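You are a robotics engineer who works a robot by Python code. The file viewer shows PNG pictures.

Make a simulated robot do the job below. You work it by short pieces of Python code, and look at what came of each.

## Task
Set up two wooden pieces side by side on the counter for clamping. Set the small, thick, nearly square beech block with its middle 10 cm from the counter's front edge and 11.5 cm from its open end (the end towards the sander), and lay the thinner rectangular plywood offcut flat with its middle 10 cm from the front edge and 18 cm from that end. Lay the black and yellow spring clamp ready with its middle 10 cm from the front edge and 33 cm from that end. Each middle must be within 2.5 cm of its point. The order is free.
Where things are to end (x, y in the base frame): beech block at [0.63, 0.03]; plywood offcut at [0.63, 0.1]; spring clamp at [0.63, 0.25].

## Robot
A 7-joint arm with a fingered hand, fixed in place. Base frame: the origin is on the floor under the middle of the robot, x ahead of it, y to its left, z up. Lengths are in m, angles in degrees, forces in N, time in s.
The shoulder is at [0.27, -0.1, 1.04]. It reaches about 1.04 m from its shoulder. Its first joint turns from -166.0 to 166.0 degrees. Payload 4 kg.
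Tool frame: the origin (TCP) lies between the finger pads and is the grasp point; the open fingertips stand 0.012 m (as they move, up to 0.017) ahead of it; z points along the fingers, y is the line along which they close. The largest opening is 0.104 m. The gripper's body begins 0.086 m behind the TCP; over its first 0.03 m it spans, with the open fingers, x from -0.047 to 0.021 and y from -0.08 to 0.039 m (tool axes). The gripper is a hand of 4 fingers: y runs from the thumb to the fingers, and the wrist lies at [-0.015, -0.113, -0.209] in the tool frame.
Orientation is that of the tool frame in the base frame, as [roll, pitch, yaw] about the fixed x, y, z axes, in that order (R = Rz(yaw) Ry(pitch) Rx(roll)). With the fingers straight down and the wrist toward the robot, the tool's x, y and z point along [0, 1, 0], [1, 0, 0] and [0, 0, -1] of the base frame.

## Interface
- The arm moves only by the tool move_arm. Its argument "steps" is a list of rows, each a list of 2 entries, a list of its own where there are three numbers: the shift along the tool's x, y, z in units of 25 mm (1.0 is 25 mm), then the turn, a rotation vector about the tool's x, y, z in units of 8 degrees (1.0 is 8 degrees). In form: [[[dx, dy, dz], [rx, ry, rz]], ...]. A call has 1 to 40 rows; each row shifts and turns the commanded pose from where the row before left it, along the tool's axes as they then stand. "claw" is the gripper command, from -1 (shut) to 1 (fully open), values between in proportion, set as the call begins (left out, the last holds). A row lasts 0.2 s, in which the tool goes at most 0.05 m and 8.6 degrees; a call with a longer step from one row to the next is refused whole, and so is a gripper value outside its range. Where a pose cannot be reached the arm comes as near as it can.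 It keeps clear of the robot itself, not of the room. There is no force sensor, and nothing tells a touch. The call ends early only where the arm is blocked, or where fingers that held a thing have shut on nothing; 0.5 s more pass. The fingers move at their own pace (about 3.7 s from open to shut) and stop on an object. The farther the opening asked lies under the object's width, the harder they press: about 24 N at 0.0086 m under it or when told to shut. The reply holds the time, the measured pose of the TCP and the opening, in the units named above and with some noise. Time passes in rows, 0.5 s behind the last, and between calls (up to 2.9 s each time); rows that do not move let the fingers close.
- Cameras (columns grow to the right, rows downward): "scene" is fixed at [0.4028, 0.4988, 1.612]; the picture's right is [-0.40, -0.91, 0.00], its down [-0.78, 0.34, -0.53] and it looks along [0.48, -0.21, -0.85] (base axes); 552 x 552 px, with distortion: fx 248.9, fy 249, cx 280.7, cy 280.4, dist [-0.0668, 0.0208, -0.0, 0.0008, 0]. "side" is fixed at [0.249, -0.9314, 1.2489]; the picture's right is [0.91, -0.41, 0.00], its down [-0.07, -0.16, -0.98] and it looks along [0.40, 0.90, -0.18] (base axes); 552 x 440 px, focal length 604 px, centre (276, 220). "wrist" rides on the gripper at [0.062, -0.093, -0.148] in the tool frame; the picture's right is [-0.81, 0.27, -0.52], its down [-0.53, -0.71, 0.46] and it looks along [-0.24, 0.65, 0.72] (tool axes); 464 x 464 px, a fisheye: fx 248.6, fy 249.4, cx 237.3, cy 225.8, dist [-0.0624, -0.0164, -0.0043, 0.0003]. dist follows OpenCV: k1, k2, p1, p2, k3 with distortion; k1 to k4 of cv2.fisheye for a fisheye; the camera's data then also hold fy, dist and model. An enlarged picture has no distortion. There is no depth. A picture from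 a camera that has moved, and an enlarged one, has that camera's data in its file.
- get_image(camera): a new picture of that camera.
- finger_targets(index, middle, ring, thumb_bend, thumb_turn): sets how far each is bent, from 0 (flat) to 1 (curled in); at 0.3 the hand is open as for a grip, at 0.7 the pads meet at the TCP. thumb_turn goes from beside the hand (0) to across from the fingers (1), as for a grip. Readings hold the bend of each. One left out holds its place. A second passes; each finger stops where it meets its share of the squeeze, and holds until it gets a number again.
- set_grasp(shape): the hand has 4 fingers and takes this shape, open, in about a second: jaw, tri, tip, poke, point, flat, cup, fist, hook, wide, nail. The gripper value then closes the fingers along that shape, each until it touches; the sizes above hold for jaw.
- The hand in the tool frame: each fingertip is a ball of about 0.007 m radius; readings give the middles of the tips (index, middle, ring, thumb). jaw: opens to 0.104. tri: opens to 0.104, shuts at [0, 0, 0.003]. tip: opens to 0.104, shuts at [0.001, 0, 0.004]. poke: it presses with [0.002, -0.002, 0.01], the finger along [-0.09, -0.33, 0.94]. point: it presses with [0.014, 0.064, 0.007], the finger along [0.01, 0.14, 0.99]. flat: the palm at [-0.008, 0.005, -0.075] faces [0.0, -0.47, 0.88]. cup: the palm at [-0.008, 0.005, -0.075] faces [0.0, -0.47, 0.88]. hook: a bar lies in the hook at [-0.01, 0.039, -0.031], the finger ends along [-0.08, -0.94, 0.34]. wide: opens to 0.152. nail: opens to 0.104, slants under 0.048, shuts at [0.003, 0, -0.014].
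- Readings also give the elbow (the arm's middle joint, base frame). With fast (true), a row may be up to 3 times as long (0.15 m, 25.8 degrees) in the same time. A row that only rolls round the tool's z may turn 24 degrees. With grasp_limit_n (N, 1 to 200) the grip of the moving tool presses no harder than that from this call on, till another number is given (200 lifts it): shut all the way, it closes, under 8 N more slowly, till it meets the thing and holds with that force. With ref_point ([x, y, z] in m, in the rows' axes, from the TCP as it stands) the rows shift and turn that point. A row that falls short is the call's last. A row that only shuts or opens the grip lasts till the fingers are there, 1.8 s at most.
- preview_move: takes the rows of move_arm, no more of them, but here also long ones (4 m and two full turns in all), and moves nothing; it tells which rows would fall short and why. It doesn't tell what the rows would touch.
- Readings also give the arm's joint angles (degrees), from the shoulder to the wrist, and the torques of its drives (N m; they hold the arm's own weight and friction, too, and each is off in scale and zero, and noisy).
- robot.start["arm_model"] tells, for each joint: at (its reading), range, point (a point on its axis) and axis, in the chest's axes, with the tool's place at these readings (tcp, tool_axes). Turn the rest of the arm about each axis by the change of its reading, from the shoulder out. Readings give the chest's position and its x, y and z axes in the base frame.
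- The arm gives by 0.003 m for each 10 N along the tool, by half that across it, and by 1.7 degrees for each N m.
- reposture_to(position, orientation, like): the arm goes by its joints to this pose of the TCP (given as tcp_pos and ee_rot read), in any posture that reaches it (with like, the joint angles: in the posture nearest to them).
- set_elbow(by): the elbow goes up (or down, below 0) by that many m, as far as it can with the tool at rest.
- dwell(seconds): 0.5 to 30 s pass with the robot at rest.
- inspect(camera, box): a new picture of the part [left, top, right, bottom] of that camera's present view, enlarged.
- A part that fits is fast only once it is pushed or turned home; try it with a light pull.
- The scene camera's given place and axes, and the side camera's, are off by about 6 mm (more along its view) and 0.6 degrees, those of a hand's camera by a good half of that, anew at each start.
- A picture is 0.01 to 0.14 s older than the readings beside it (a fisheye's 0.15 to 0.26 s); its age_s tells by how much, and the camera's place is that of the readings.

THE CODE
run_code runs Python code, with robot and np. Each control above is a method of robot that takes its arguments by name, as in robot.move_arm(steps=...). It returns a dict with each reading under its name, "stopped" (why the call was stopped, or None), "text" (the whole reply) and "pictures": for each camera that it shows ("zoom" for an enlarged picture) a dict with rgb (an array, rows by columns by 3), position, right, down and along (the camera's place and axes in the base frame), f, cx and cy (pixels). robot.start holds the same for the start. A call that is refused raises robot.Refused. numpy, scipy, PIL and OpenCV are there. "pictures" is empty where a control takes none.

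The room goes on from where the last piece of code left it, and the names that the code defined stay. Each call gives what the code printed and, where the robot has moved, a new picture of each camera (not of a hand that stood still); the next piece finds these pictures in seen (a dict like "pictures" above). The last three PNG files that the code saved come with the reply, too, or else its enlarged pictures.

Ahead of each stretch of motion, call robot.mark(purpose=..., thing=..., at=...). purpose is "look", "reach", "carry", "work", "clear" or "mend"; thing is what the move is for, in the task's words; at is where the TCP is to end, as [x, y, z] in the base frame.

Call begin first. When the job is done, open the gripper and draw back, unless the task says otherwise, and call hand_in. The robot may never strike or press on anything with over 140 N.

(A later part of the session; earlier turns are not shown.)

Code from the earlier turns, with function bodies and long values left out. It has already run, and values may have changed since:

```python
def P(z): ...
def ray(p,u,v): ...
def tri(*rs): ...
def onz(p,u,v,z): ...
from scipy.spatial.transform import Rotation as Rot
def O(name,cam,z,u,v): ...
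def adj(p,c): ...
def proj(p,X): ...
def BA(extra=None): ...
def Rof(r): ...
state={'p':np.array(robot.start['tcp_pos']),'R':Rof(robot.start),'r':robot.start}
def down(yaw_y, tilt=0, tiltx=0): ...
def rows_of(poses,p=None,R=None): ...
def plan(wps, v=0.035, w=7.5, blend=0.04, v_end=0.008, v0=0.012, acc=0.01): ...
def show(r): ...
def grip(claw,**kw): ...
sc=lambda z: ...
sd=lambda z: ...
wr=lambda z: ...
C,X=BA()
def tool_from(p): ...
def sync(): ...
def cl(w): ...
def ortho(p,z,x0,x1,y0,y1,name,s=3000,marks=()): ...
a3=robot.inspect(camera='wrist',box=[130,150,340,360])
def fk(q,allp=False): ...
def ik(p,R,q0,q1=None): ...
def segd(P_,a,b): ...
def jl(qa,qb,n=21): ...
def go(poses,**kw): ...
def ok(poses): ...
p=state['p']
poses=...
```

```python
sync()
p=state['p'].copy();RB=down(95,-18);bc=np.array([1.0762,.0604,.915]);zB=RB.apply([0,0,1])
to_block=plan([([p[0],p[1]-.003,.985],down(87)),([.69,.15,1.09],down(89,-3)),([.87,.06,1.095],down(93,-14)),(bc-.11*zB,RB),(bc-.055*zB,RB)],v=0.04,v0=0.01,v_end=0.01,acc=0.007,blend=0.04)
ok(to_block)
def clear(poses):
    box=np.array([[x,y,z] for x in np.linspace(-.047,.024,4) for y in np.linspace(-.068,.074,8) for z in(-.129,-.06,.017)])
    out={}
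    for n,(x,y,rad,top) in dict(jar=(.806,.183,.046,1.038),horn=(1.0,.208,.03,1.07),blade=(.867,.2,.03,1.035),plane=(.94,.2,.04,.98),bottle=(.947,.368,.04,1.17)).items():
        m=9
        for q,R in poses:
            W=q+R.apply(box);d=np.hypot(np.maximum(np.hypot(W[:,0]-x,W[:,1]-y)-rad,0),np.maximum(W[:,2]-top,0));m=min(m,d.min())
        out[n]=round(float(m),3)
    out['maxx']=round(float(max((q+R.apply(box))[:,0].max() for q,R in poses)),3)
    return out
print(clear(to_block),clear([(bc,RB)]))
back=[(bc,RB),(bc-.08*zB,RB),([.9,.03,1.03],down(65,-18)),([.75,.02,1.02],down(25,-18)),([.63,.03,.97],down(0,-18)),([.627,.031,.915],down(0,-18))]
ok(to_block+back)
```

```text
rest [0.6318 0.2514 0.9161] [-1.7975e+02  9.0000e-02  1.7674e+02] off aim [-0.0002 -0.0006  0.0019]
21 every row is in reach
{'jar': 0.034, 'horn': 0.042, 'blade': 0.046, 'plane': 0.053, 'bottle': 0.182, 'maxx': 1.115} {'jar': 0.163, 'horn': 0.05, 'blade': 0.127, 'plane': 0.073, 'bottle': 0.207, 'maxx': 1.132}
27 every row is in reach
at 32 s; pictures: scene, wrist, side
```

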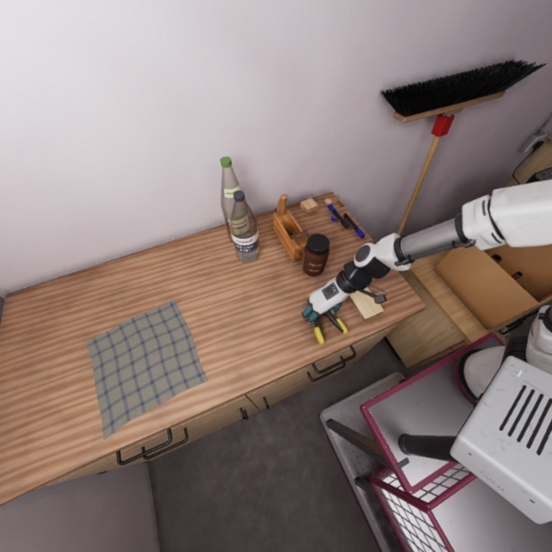

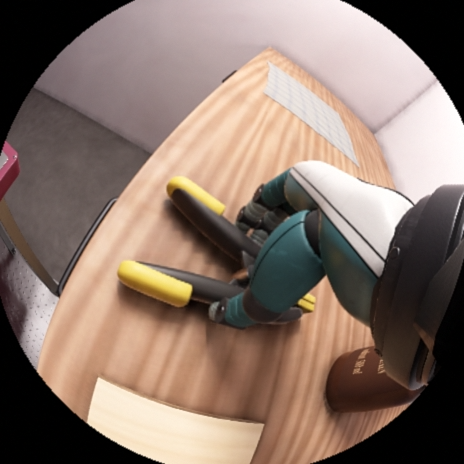

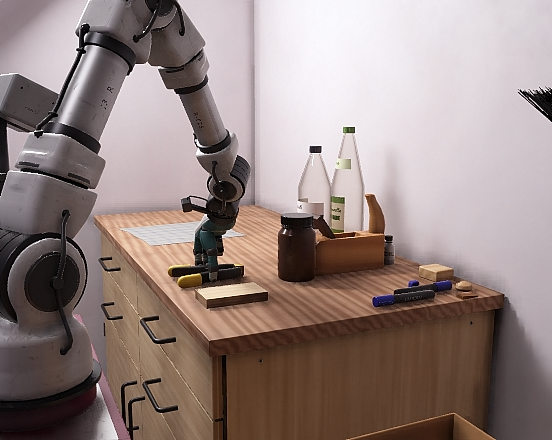

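```python
robot.mark(purpose='clear',thing='spring clamp',at=p.round(3).tolist())
r=grip(cl(0.08))
RB=down(95,-20);zB=RB.apply([0,0,1])
to_block=plan([([p[0],p[1]-.002,.985],down(87)),([.685,.145,1.09],down(89,-3)),([.87,.055,1.095],down(93,-15)),(bc-.11*zB,RB),(bc-.055*zB,RB)],v=0.04,v0=0.01,v_end=0.008,acc=0.007,blend=0.04)
assert ok(to_block)
robot.mark(purpose='reach',thing='beech block',at=bc.round(3).tolist())
r=go(to_block)
sync()
a2=robot.inspect(camera='wrist',box=[150,190,330,370])
a1=robot.inspect(camera='side',box=[380,200,510,304])
a3=robot.inspect(camera='scene',box=[275,155,365,245])
```

```text
{'stopped': None, 'time_s': 33.1, 'tcp_pos': [0.6325, 0.2518, 0.9143], 'ee_rot': [-179.8, 0.1, 176.9], 'grip_width': 0.0819, 'bend': [0.39, 0.39, 0.96, 0.38, 0.99], 'fingertips': [[0.0093, 0.0472, 0.0036], [-0.0083, 0.0474, 0.0044], [-0.025, -0.0077, -0.0556], [0.0, -0.048, 0.0033]], 'joint angles': [-27.9, 22.2, 5.9, 124.1, 70.5, 28.2, -116.5], 'joint torques': [1.66, -17.66, 0.48, -5.35, 0.26, 0.25, 0.34], 'elbow': [0.4422, -0.0024, 1.4165]}
22 every row is in reach
{'stopped': None, 'time_s': 37.9, 'tcp_pos': [1.058, 0.0588, 0.967], 'ee_rot': [-180.0, 20.0, -175.4], 'grip_width': 0.0816, 'bend': [0.39, 0.39, 0.95, 0.39, 0.99], 'fingertips': [[0.0093, 0.0472, 0.0036], [-0.0083, 0.0474, 0.0044], [-0.0257, -0.0081, -0.0552], [0.0, -0.048, 0.0033]], 'joint angles': [-6.4, 55.0, -7.3, 53.5, 50.2, 63.4, -118.8], 'joint torques': [2.07, -31.21, -0.17, -8.11, 0.75, -0.17, 0.3], 'elbow': [0.6421, -0.0644, 1.2536]}
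rest [1.0579 0.0586 0.9669] [ 179.94   19.71 -175.34] off aim [ 0.0004 -0.0002  0.0002]
at 38 s; pictures: scene, wrist, side, 085_zoom.png, 086_zoom.png, 087_zoom.png
```

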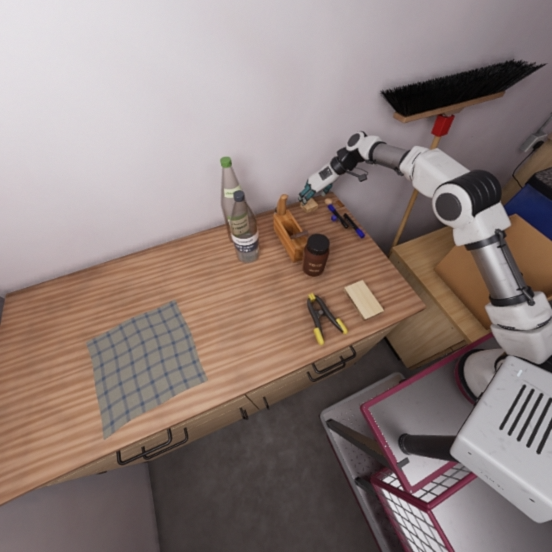

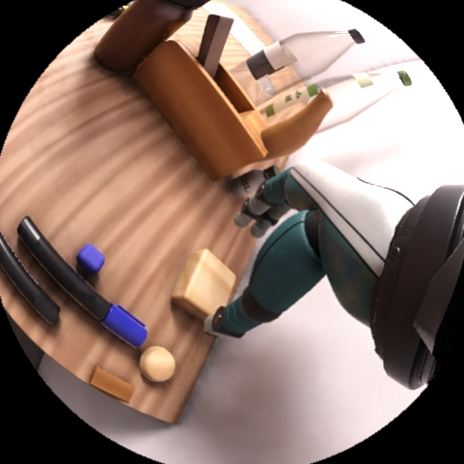

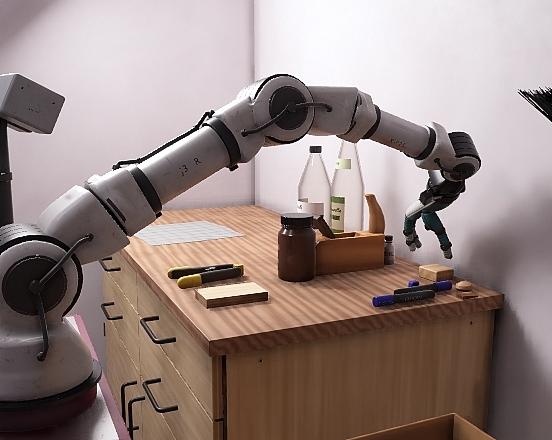

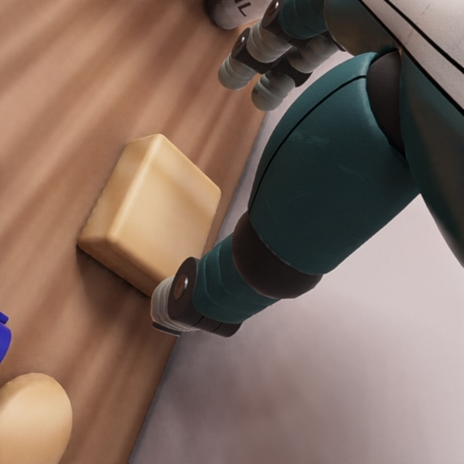

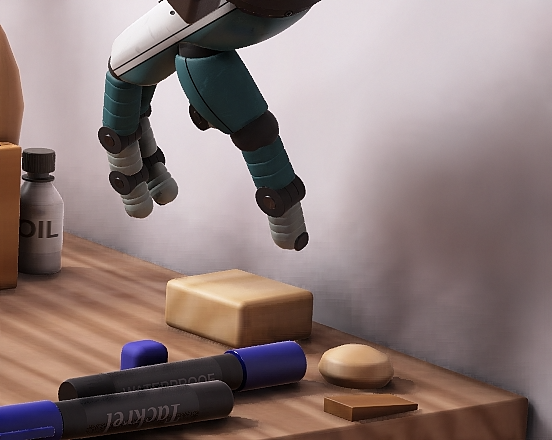

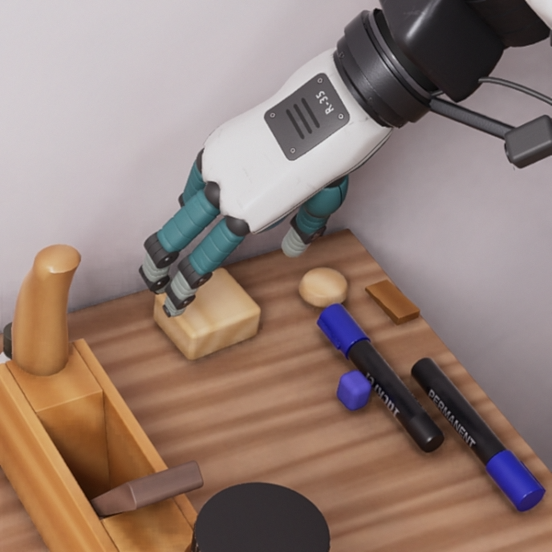

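```python
print('FL',tri(ray(wr(a2),160,134),ray(sd(a1),167,280)),onz(wr(a2),160,134,.9235))
print('FR',tri(ray(wr(a2),105,238),ray(sd(a1),241,306)),onz(wr(a2),105,238,.9235))
print('BL',tri(ray(wr(a2),222,190),ray(sd(a1),236,268)),onz(wr(a2),222,190,.9235))
print('FR bottom',tri(ray(wr(a2),77,245),ray(sd(a1),241,347)),onz(wr(a2),77,245,.9015))
print('back edge',onz(wr(a2),130,460,.9),onz(wr(a2),265,115,.9))
ortho(wr(a2),0.9235,1.02,1.14,.0,.13,'block_top.png',s=4000,marks=[bc])
```

```text
FL (array([1.051 , 0.083 , 0.9252]), [0.0014, 0.0014]) [1.0531 0.0835 0.9235]
FR (array([1.0536, 0.0303, 0.9245]), [0.0004, 0.0004]) [1.0546 0.0305 0.9235]
BL (array([1.0962, 0.0863, 0.9264]), [0.0007, 0.0007]) [1.0993 0.0884 0.9235]
FR bottom (array([1.0558, 0.0306, 0.9036]), [0.0009, 0.0009]) [1.0577 0.031  0.9015]
back edge [ 1.1289 -0.0201  0.9   ] [1.1294 0.1779 0.9   ]
at 38 s; pictures: block_top.png
```

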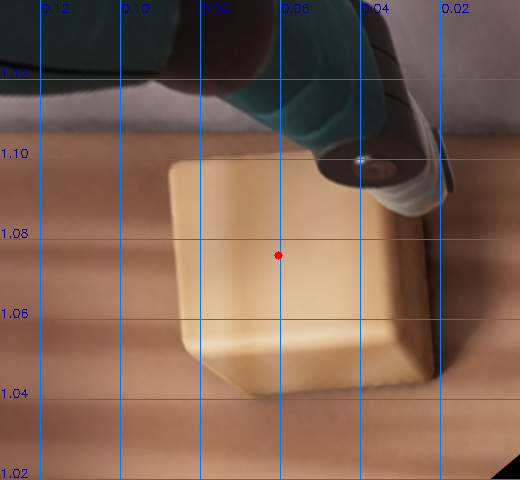

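```python
bc=np.array([1.0748,.0598,.9168])
poses=plan([(bc,RB)],v=0.014,v0=0.008,v_end=0.004,acc=0.004)
assert ok(poses)
robot.mark(purpose='reach',thing='beech block',at=bc.round(3).tolist())
r=go(poses)
a2=robot.inspect(camera='wrist',box=[150,170,330,350])
a1=robot.inspect(camera='side',box=[380,200,510,304])
```

```text
6 every row is in reach
{'stopped': None, 'time_s': 39.5, 'tcp_pos': [1.0756, 0.0616, 0.9158], 'ee_rot': [-179.8, 20.3, -174.7], 'grip_width': 0.0816, 'bend': [0.39, 0.39, 0.95, 0.39, 0.99], 'fingertips': [[0.0093, 0.0472, 0.0036], [-0.0083, 0.0474, 0.0044], [-0.0257, -0.0081, -0.0552], [0.0, -0.048, 0.0033]], 'joint angles': [-5.7, 60.8, -6.0, 49.3, 50.2, 61.7, -120.3], 'joint torques': [1.65, -32.72, -0.25, -7.7, 0.68, -0.16, 0.31], 'elbow': [0.6586, -0.0648, 1.2116]}
at 39 s; pictures: scene, wrist, side, 091_zoom.png, 092_zoom.png
```

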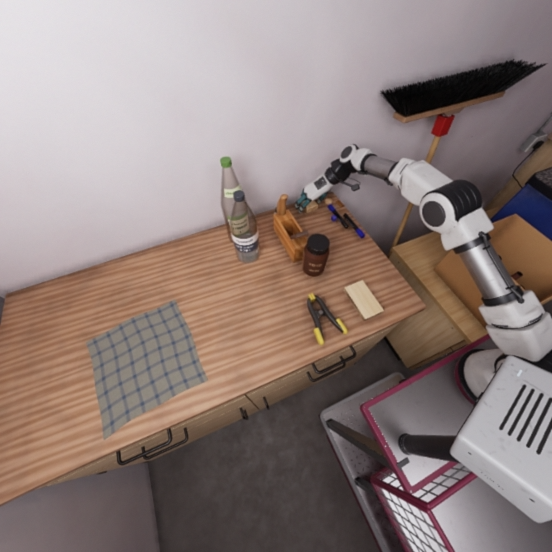

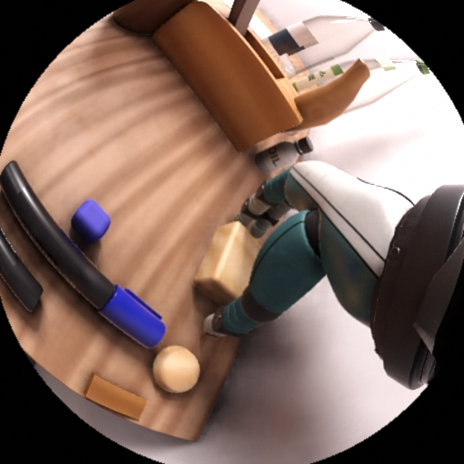

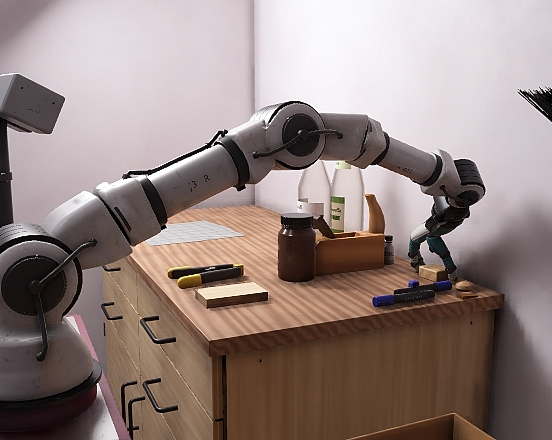

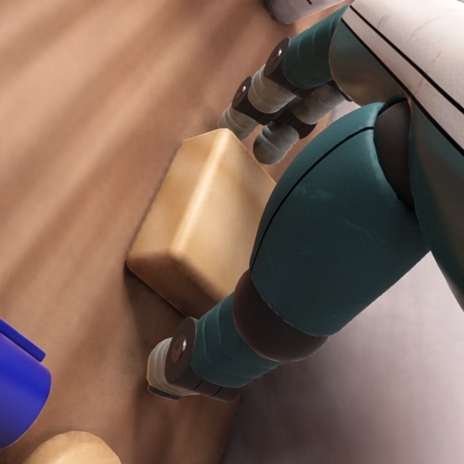

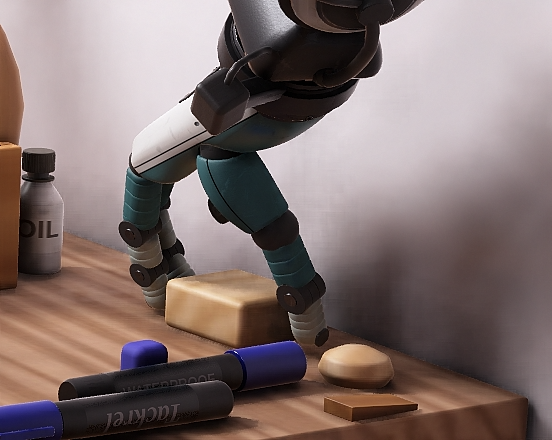

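```python
r=grip(-1,grasp_limit_n=12)
a2=robot.inspect(camera='wrist',box=[150,170,330,350])
a1=robot.inspect(camera='side',box=[380,200,510,304])
a3=robot.inspect(camera='scene',box=[295,255,430,365])
```

```text
{'stopped': None, 'time_s': 41.6, 'tcp_pos': [1.0756, 0.0616, 0.9159], 'ee_rot': [-179.8, 20.3, -174.7], 'grip_width': 0.0491, 'bend': [0.52, 0.52, 0.98, 0.49, 1.0], 'fingertips': [[0.0077, 0.0297, 0.0039], [-0.0088, 0.0296, 0.0043], [-0.0258, -0.0073, -0.0609], [0.0003, -0.0353, 0.0033]], 'joint angles': [-5.7, 60.8, -6.0, 49.4, 50.2, 61.7, -120.3], 'joint torques': [1.66, -32.73, -0.42, -7.91, 0.63, -0.14, 0.34], 'elbow': [0.6586, -0.0648, 1.2116]}
at 42 s; pictures: scene, wrist, side, 095_zoom.png, 096_zoom.png, 097_zoom.png
```

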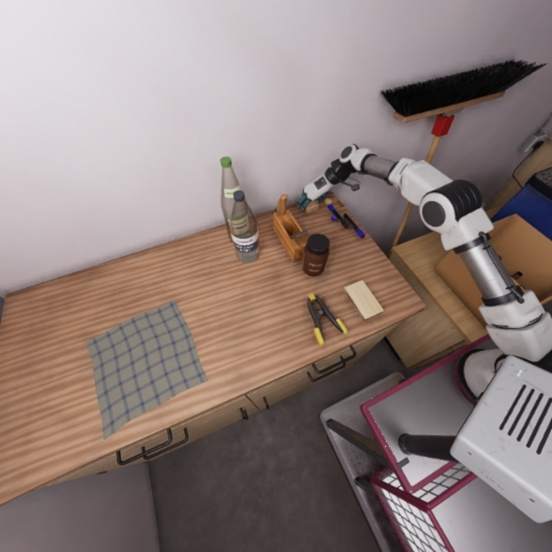

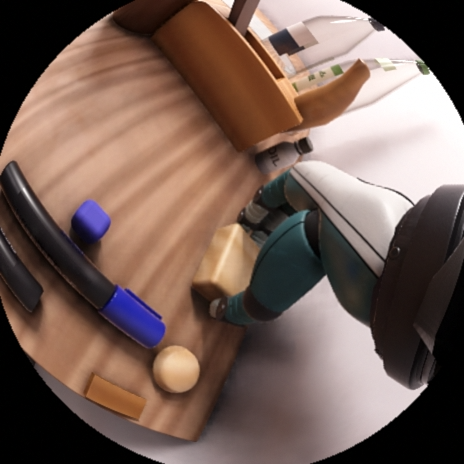

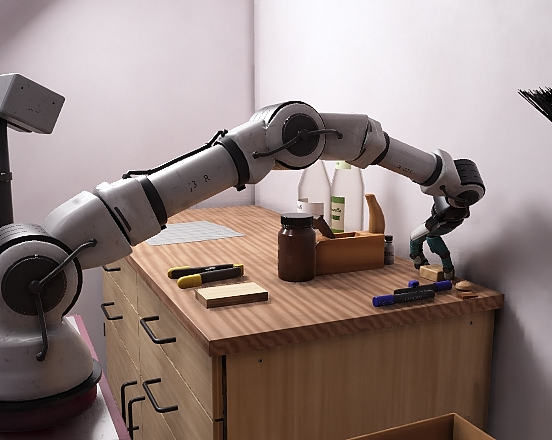

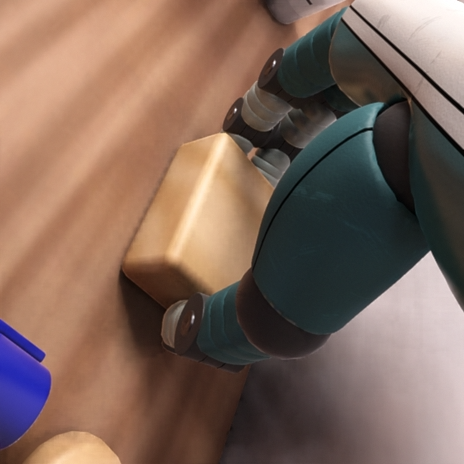

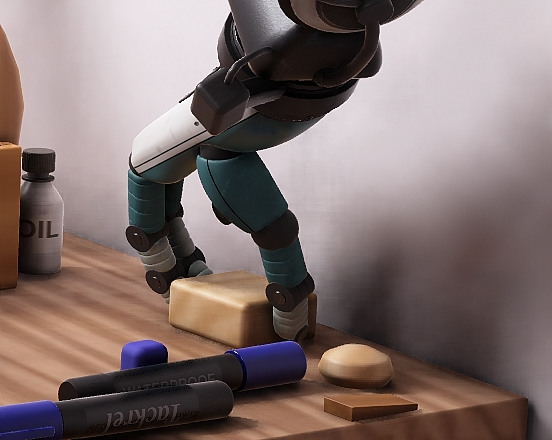

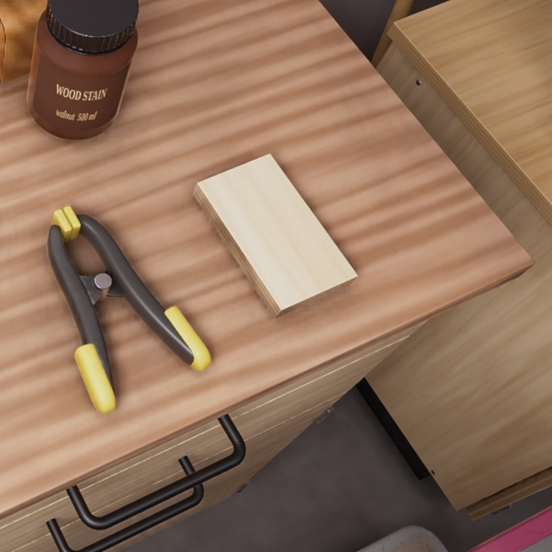

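```python
print('ply',[onz(sc(a3),u,v,.9185) for u,v in((196,183),(270,153),(357,275),(281,311))])
sync();p=state['p'].copy()
RG=state['R'];RP=Rot.from_euler('z',-95.0,degrees=True)*RG
Z=lambda a:Rot.from_euler('z',a,degrees=True)*RG
pl=np.array([.631,.0315,.9158])
poses=plan([(p+[-.018,0,.065],RG),([.93,.03,1.015],Z(-28)),([.76,.02,1.015],Z(-68)),([.640,.029,.985],RP),(pl+[0,0,.03],RP)],v=0.035,v0=0.008,v_end=0.007,acc=0.006,blend=0.03)
print(clear(poses))
assert ok(poses+[(pl,RP),(pl+[0,0,.06],RP),(pl+[-.02,0,.15],RP)])
robot.mark(purpose='carry',thing='beech block',at=pl.tolist())
r=go(poses)
sync()
a2=robot.inspect(camera='wrist',box=[90,130,330,370])
a1=robot.inspect(camera='side',box=[185,235,305,331])
```

```text
ply [array([0.6881, 0.1345, 0.9185]), array([0.6881, 0.0633, 0.9185]), array([0.5686, 0.0642, 0.9185]), array([0.5673, 0.1346, 0.9185])]
rest [1.0738 0.061  0.9162] [-179.82   20.1  -174.76] off aim [-0.001   0.0012 -0.0006]
{'jar': 0.048, 'horn': 0.048, 'blade': 0.066, 'plane': 0.05, 'bottle': 0.199, 'maxx': 1.128}
24 every row is in reach
{'stopped': None, 'time_s': 48.1, 'tcp_pos': [0.6333, 0.0308, 0.945], 'ee_rot': [179.7, 19.7, 90.6], 'grip_width': 0.0484, 'bend': [0.52, 0.52, 1.0, 0.5, 1.0], 'fingertips': [[0.0077, 0.0297, 0.0039], [-0.0088, 0.0296, 0.0043], [-0.0251, -0.0038, -0.0654], [0.0003, -0.0353, 0.0033]], 'joint angles': [-26.8, 6.9, 10.9, 143.9, -82.5, 37.1, 102.9], 'joint torques': [1.93, -11.56, -0.24, -5.12, -0.48, 0.35, 0.29], 'elbow': [0.3456, -0.0541, 1.4546]}
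rest [0.6339 0.0301 0.9428] [179.68  19.52  90.38] off aim [ 0.0029 -0.0014 -0.003 ]
at 48 s; pictures: scene, wrist, side, 103_zoom.png, 104_zoom.png
```

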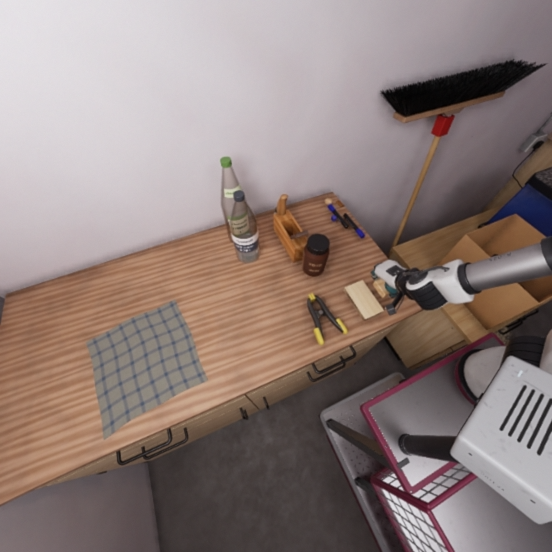

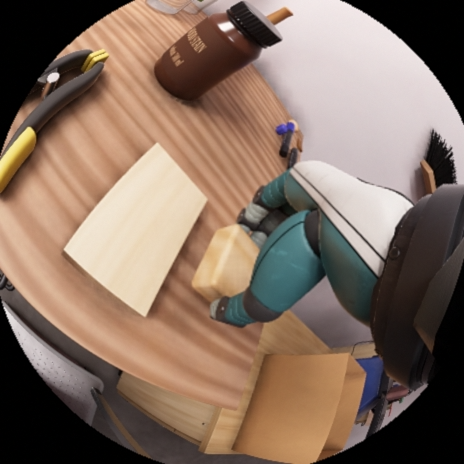

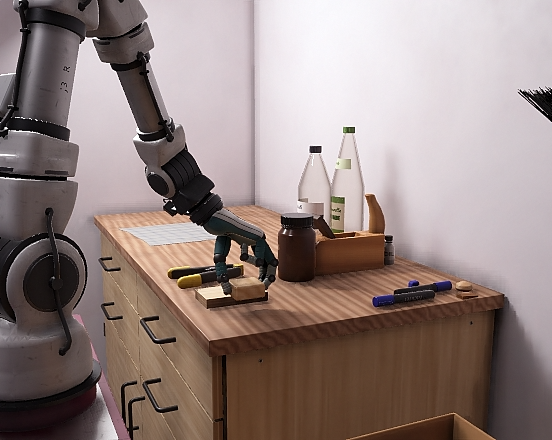

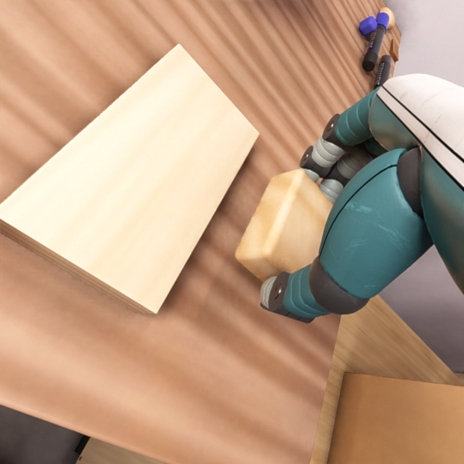

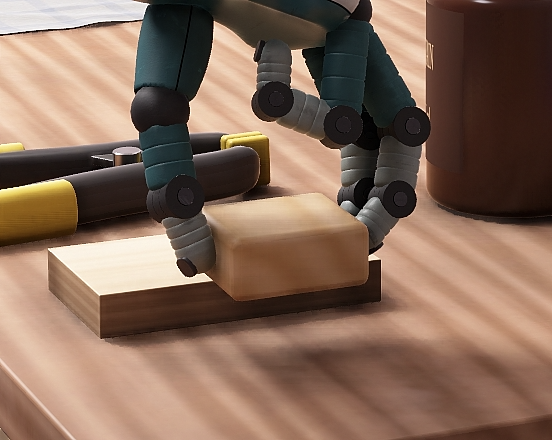

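```python
print('ply edge',onz(wr(a2),259,133,.918),onz(wr(a2),157,313,.918))
state['p']=(state['p']+np.array(r['tcp_pos']))/2
pl=np.array([.631,.0315,.9153])
poses=plan([(pl,RP)],v=0.009,v0=0.007,v_end=0.003,acc=0.003)
assert ok(poses)
robot.mark(purpose='carry',thing='beech block',at=pl.tolist())
r=go(poses)
a2=robot.inspect(camera='wrist',box=[150,170,330,350])
a1=robot.inspect(camera='side',box=[185,235,305,331])
```

```text
ply edge [0.6862 0.0663 0.918 ] [0.5692 0.0666 0.918 ]
5 every row is in reach
{'stopped': None, 'time_s': 49.4, 'tcp_pos': [0.6301, 0.0291, 0.916], 'ee_rot': [-179.8, 20.7, 90.2], 'grip_width': 0.0484, 'bend': [0.52, 0.52, 1.0, 0.5, 1.0], 'fingertips': [[0.0077, 0.0297, 0.0039], [-0.0088, 0.0296, 0.0043], [-0.0251, -0.0038, -0.0654], [0.0003, -0.0353, 0.0033]], 'joint angles': [-27.6, 11.6, 10.9, 145.0, -88.4, 38.4, 110.8], 'joint torques': [1.33, -11.47, 0.29, -3.5, -0.18, 0.18, 0.31], 'elbow': [0.3755, -0.0345, 1.4473]}
at 49 s; pictures: scene, wrist, side, 108_zoom.png, 109_zoom.png
```

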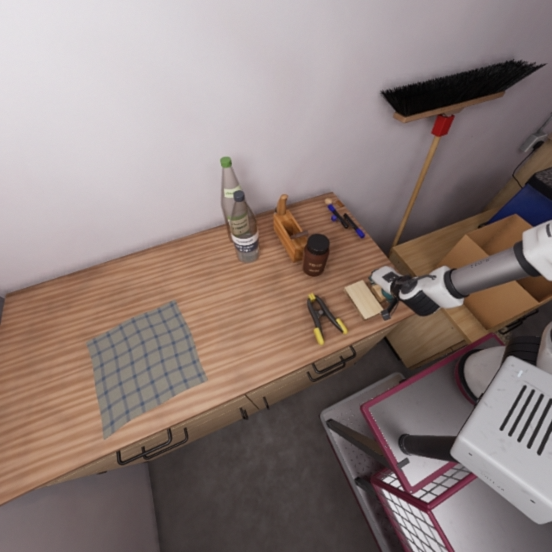

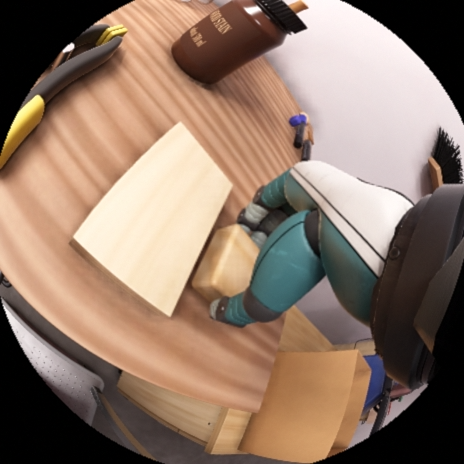

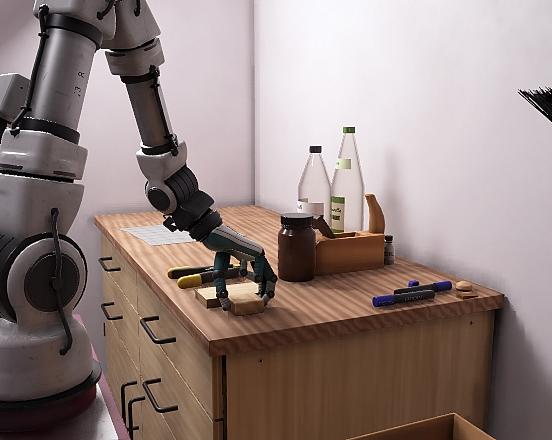

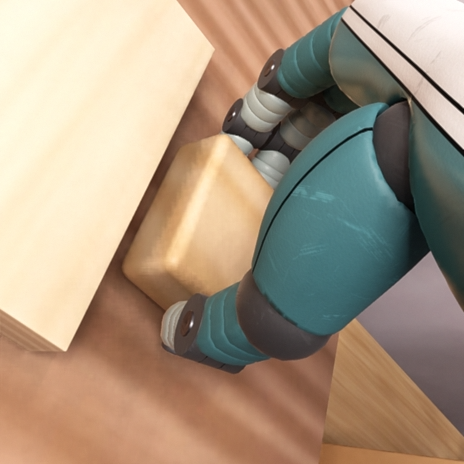

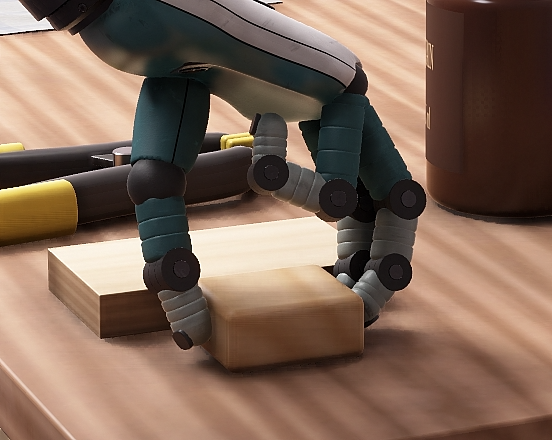

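```python
p=state['p'].copy()
poses=plan([(p+[0,0,.06],RP),([.65,-.02,1.13],down(0,-5))],v=0.035,v0=0.009,v_end=0.012,acc=0.007,blend=0.03)
assert ok(poses)
robot.mark(purpose='clear',thing='beech block',at=[0.65,-0.02,1.13])
r=grip(cl(0.078))
r=go(poses,claw=1)
f1=robot.inspect(camera='scene',box=[295,255,430,365])
f2=robot.inspect(camera='side',box=[155,235,305,365])
f3=robot.inspect(camera='scene',box=[270,170,380,280])
```

```text
10 every row is in reach
{'stopped': None, 'time_s': 50.7, 'tcp_pos': [0.6305, 0.0299, 0.9157], 'ee_rot': [-179.7, 20.6, 90.2], 'grip_width': 0.0789, 'bend': [0.39, 0.4, 0.96, 0.4, 0.99], 'fingertips': [[0.0099, 0.0466, 0.0042], [-0.0092, 0.0473, 0.0044], [-0.0247, -0.0068, -0.0558], [-0.0005, -0.0468, 0.0033]], 'joint angles': [-27.6, 11.8, 10.9, 145.0, -88.6, 38.3, 111.1], 'joint torques': [1.51, -12.16, 0.08, -4.34, -0.31, 0.45, 0.29], 'elbow': [0.3771, -0.035, 1.4485]}
{'stopped': None, 'time_s': 53.8, 'tcp_pos': [0.6508, -0.017, 1.1299], 'ee_rot': [-180.0, 5.5, 89.9], 'grip_width': 0.0979, 'bend': [0.3, 0.3, 0.95, 0.34, 0.97], 'fingertips': [[0.0089, 0.0578, 0.0026], [-0.0094, 0.0599, 0.0034], [-0.0247, -0.0068, -0.0558], [0.0003, -0.0607, 0.0006]], 'joint angles': [-25.8, -16.3, -5.6, 130.4, -31.4, 35.8, 39.0], 'joint torques': [2.14, -3.54, 0.15, -8.03, -0.5, -0.64, 0.37], 'elbow': [0.1979, -0.1414, 1.4575]}
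at 55 s; pictures: scene, wrist, side, 114_zoom.png, 115_zoom.png, 116_zoom.png
```

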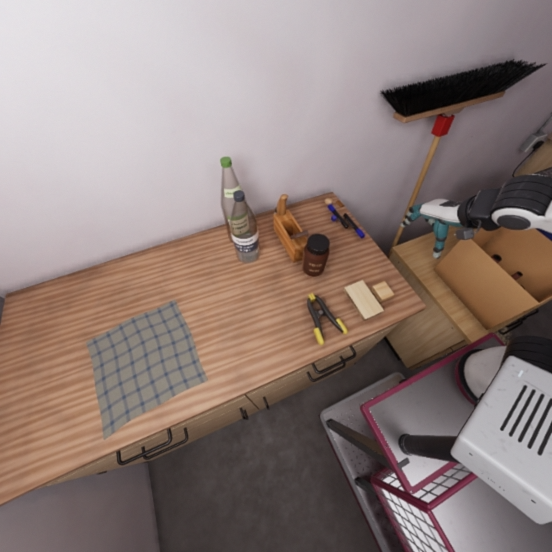

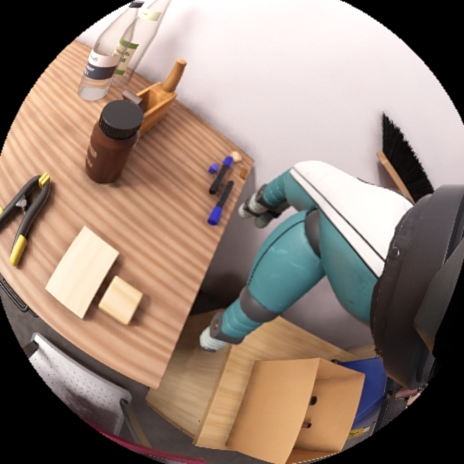

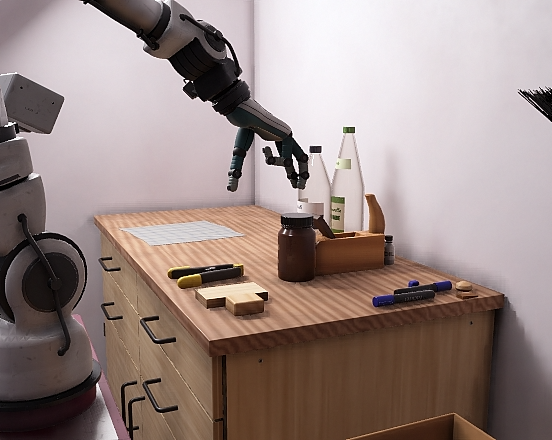

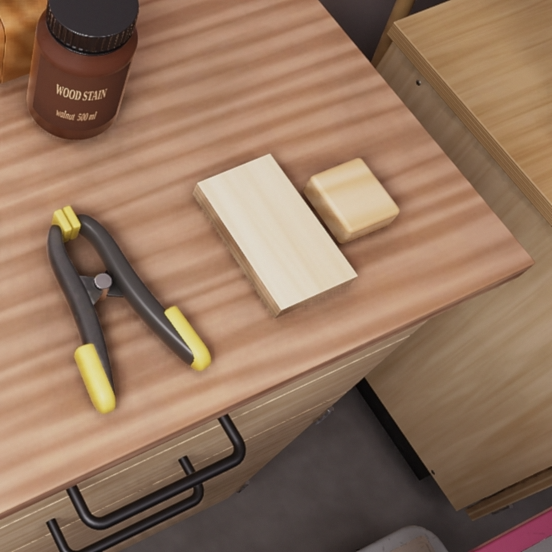

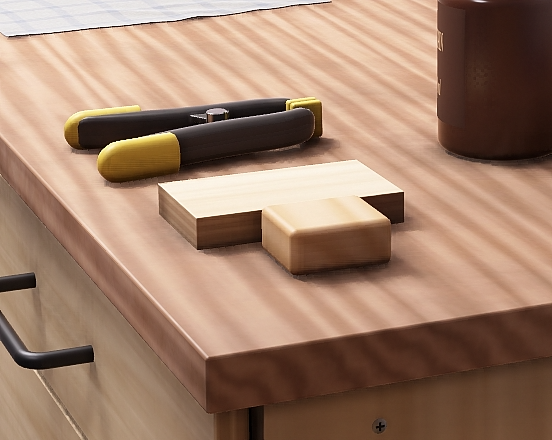

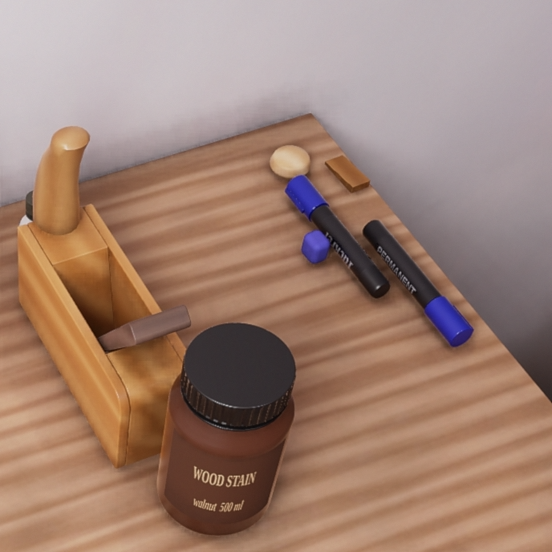

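```python
S_=sc(f1);cf=onz(S_,533,263,.9005)
blk=np.mean([onz(S_,u,v,.924) for u,v in((309,177),(360,156),(399,208),(349,232))],0)
ply=np.mean([onz(S_,u,v,.9185) for u,v in((196,183),(270,153),(357,275),(281,311))],0)
clp=(onz(S_,61,208,.928)+(onz(S_,106,413,.911)+onz(S_,204,369,.911))/2)/2
for n,c,t in(('block',blk,(.63,.03)),('offcut',ply,(.63,.10)),('clamp',clp,(.63,.25))):
    print(n,c[:2].round(3),'from front/end cm',((c-cf)[:2]*100).round(1),'off mm',round(1000*np.linalg.norm(c[:2]-t),1))
```

```text
block [0.627 0.026] from front/end cm [10.3 10.8] off mm 4.7
offcut [0.628 0.099] from front/end cm [10.3 18.1] off mm 2.2
clamp [0.631 0.249] from front/end cm [10.6 33.1] off mm 1.1
at 55 s; pictures: none, as the robot has not moved
```

Request:
hand_in()

```text
Handed in.
```

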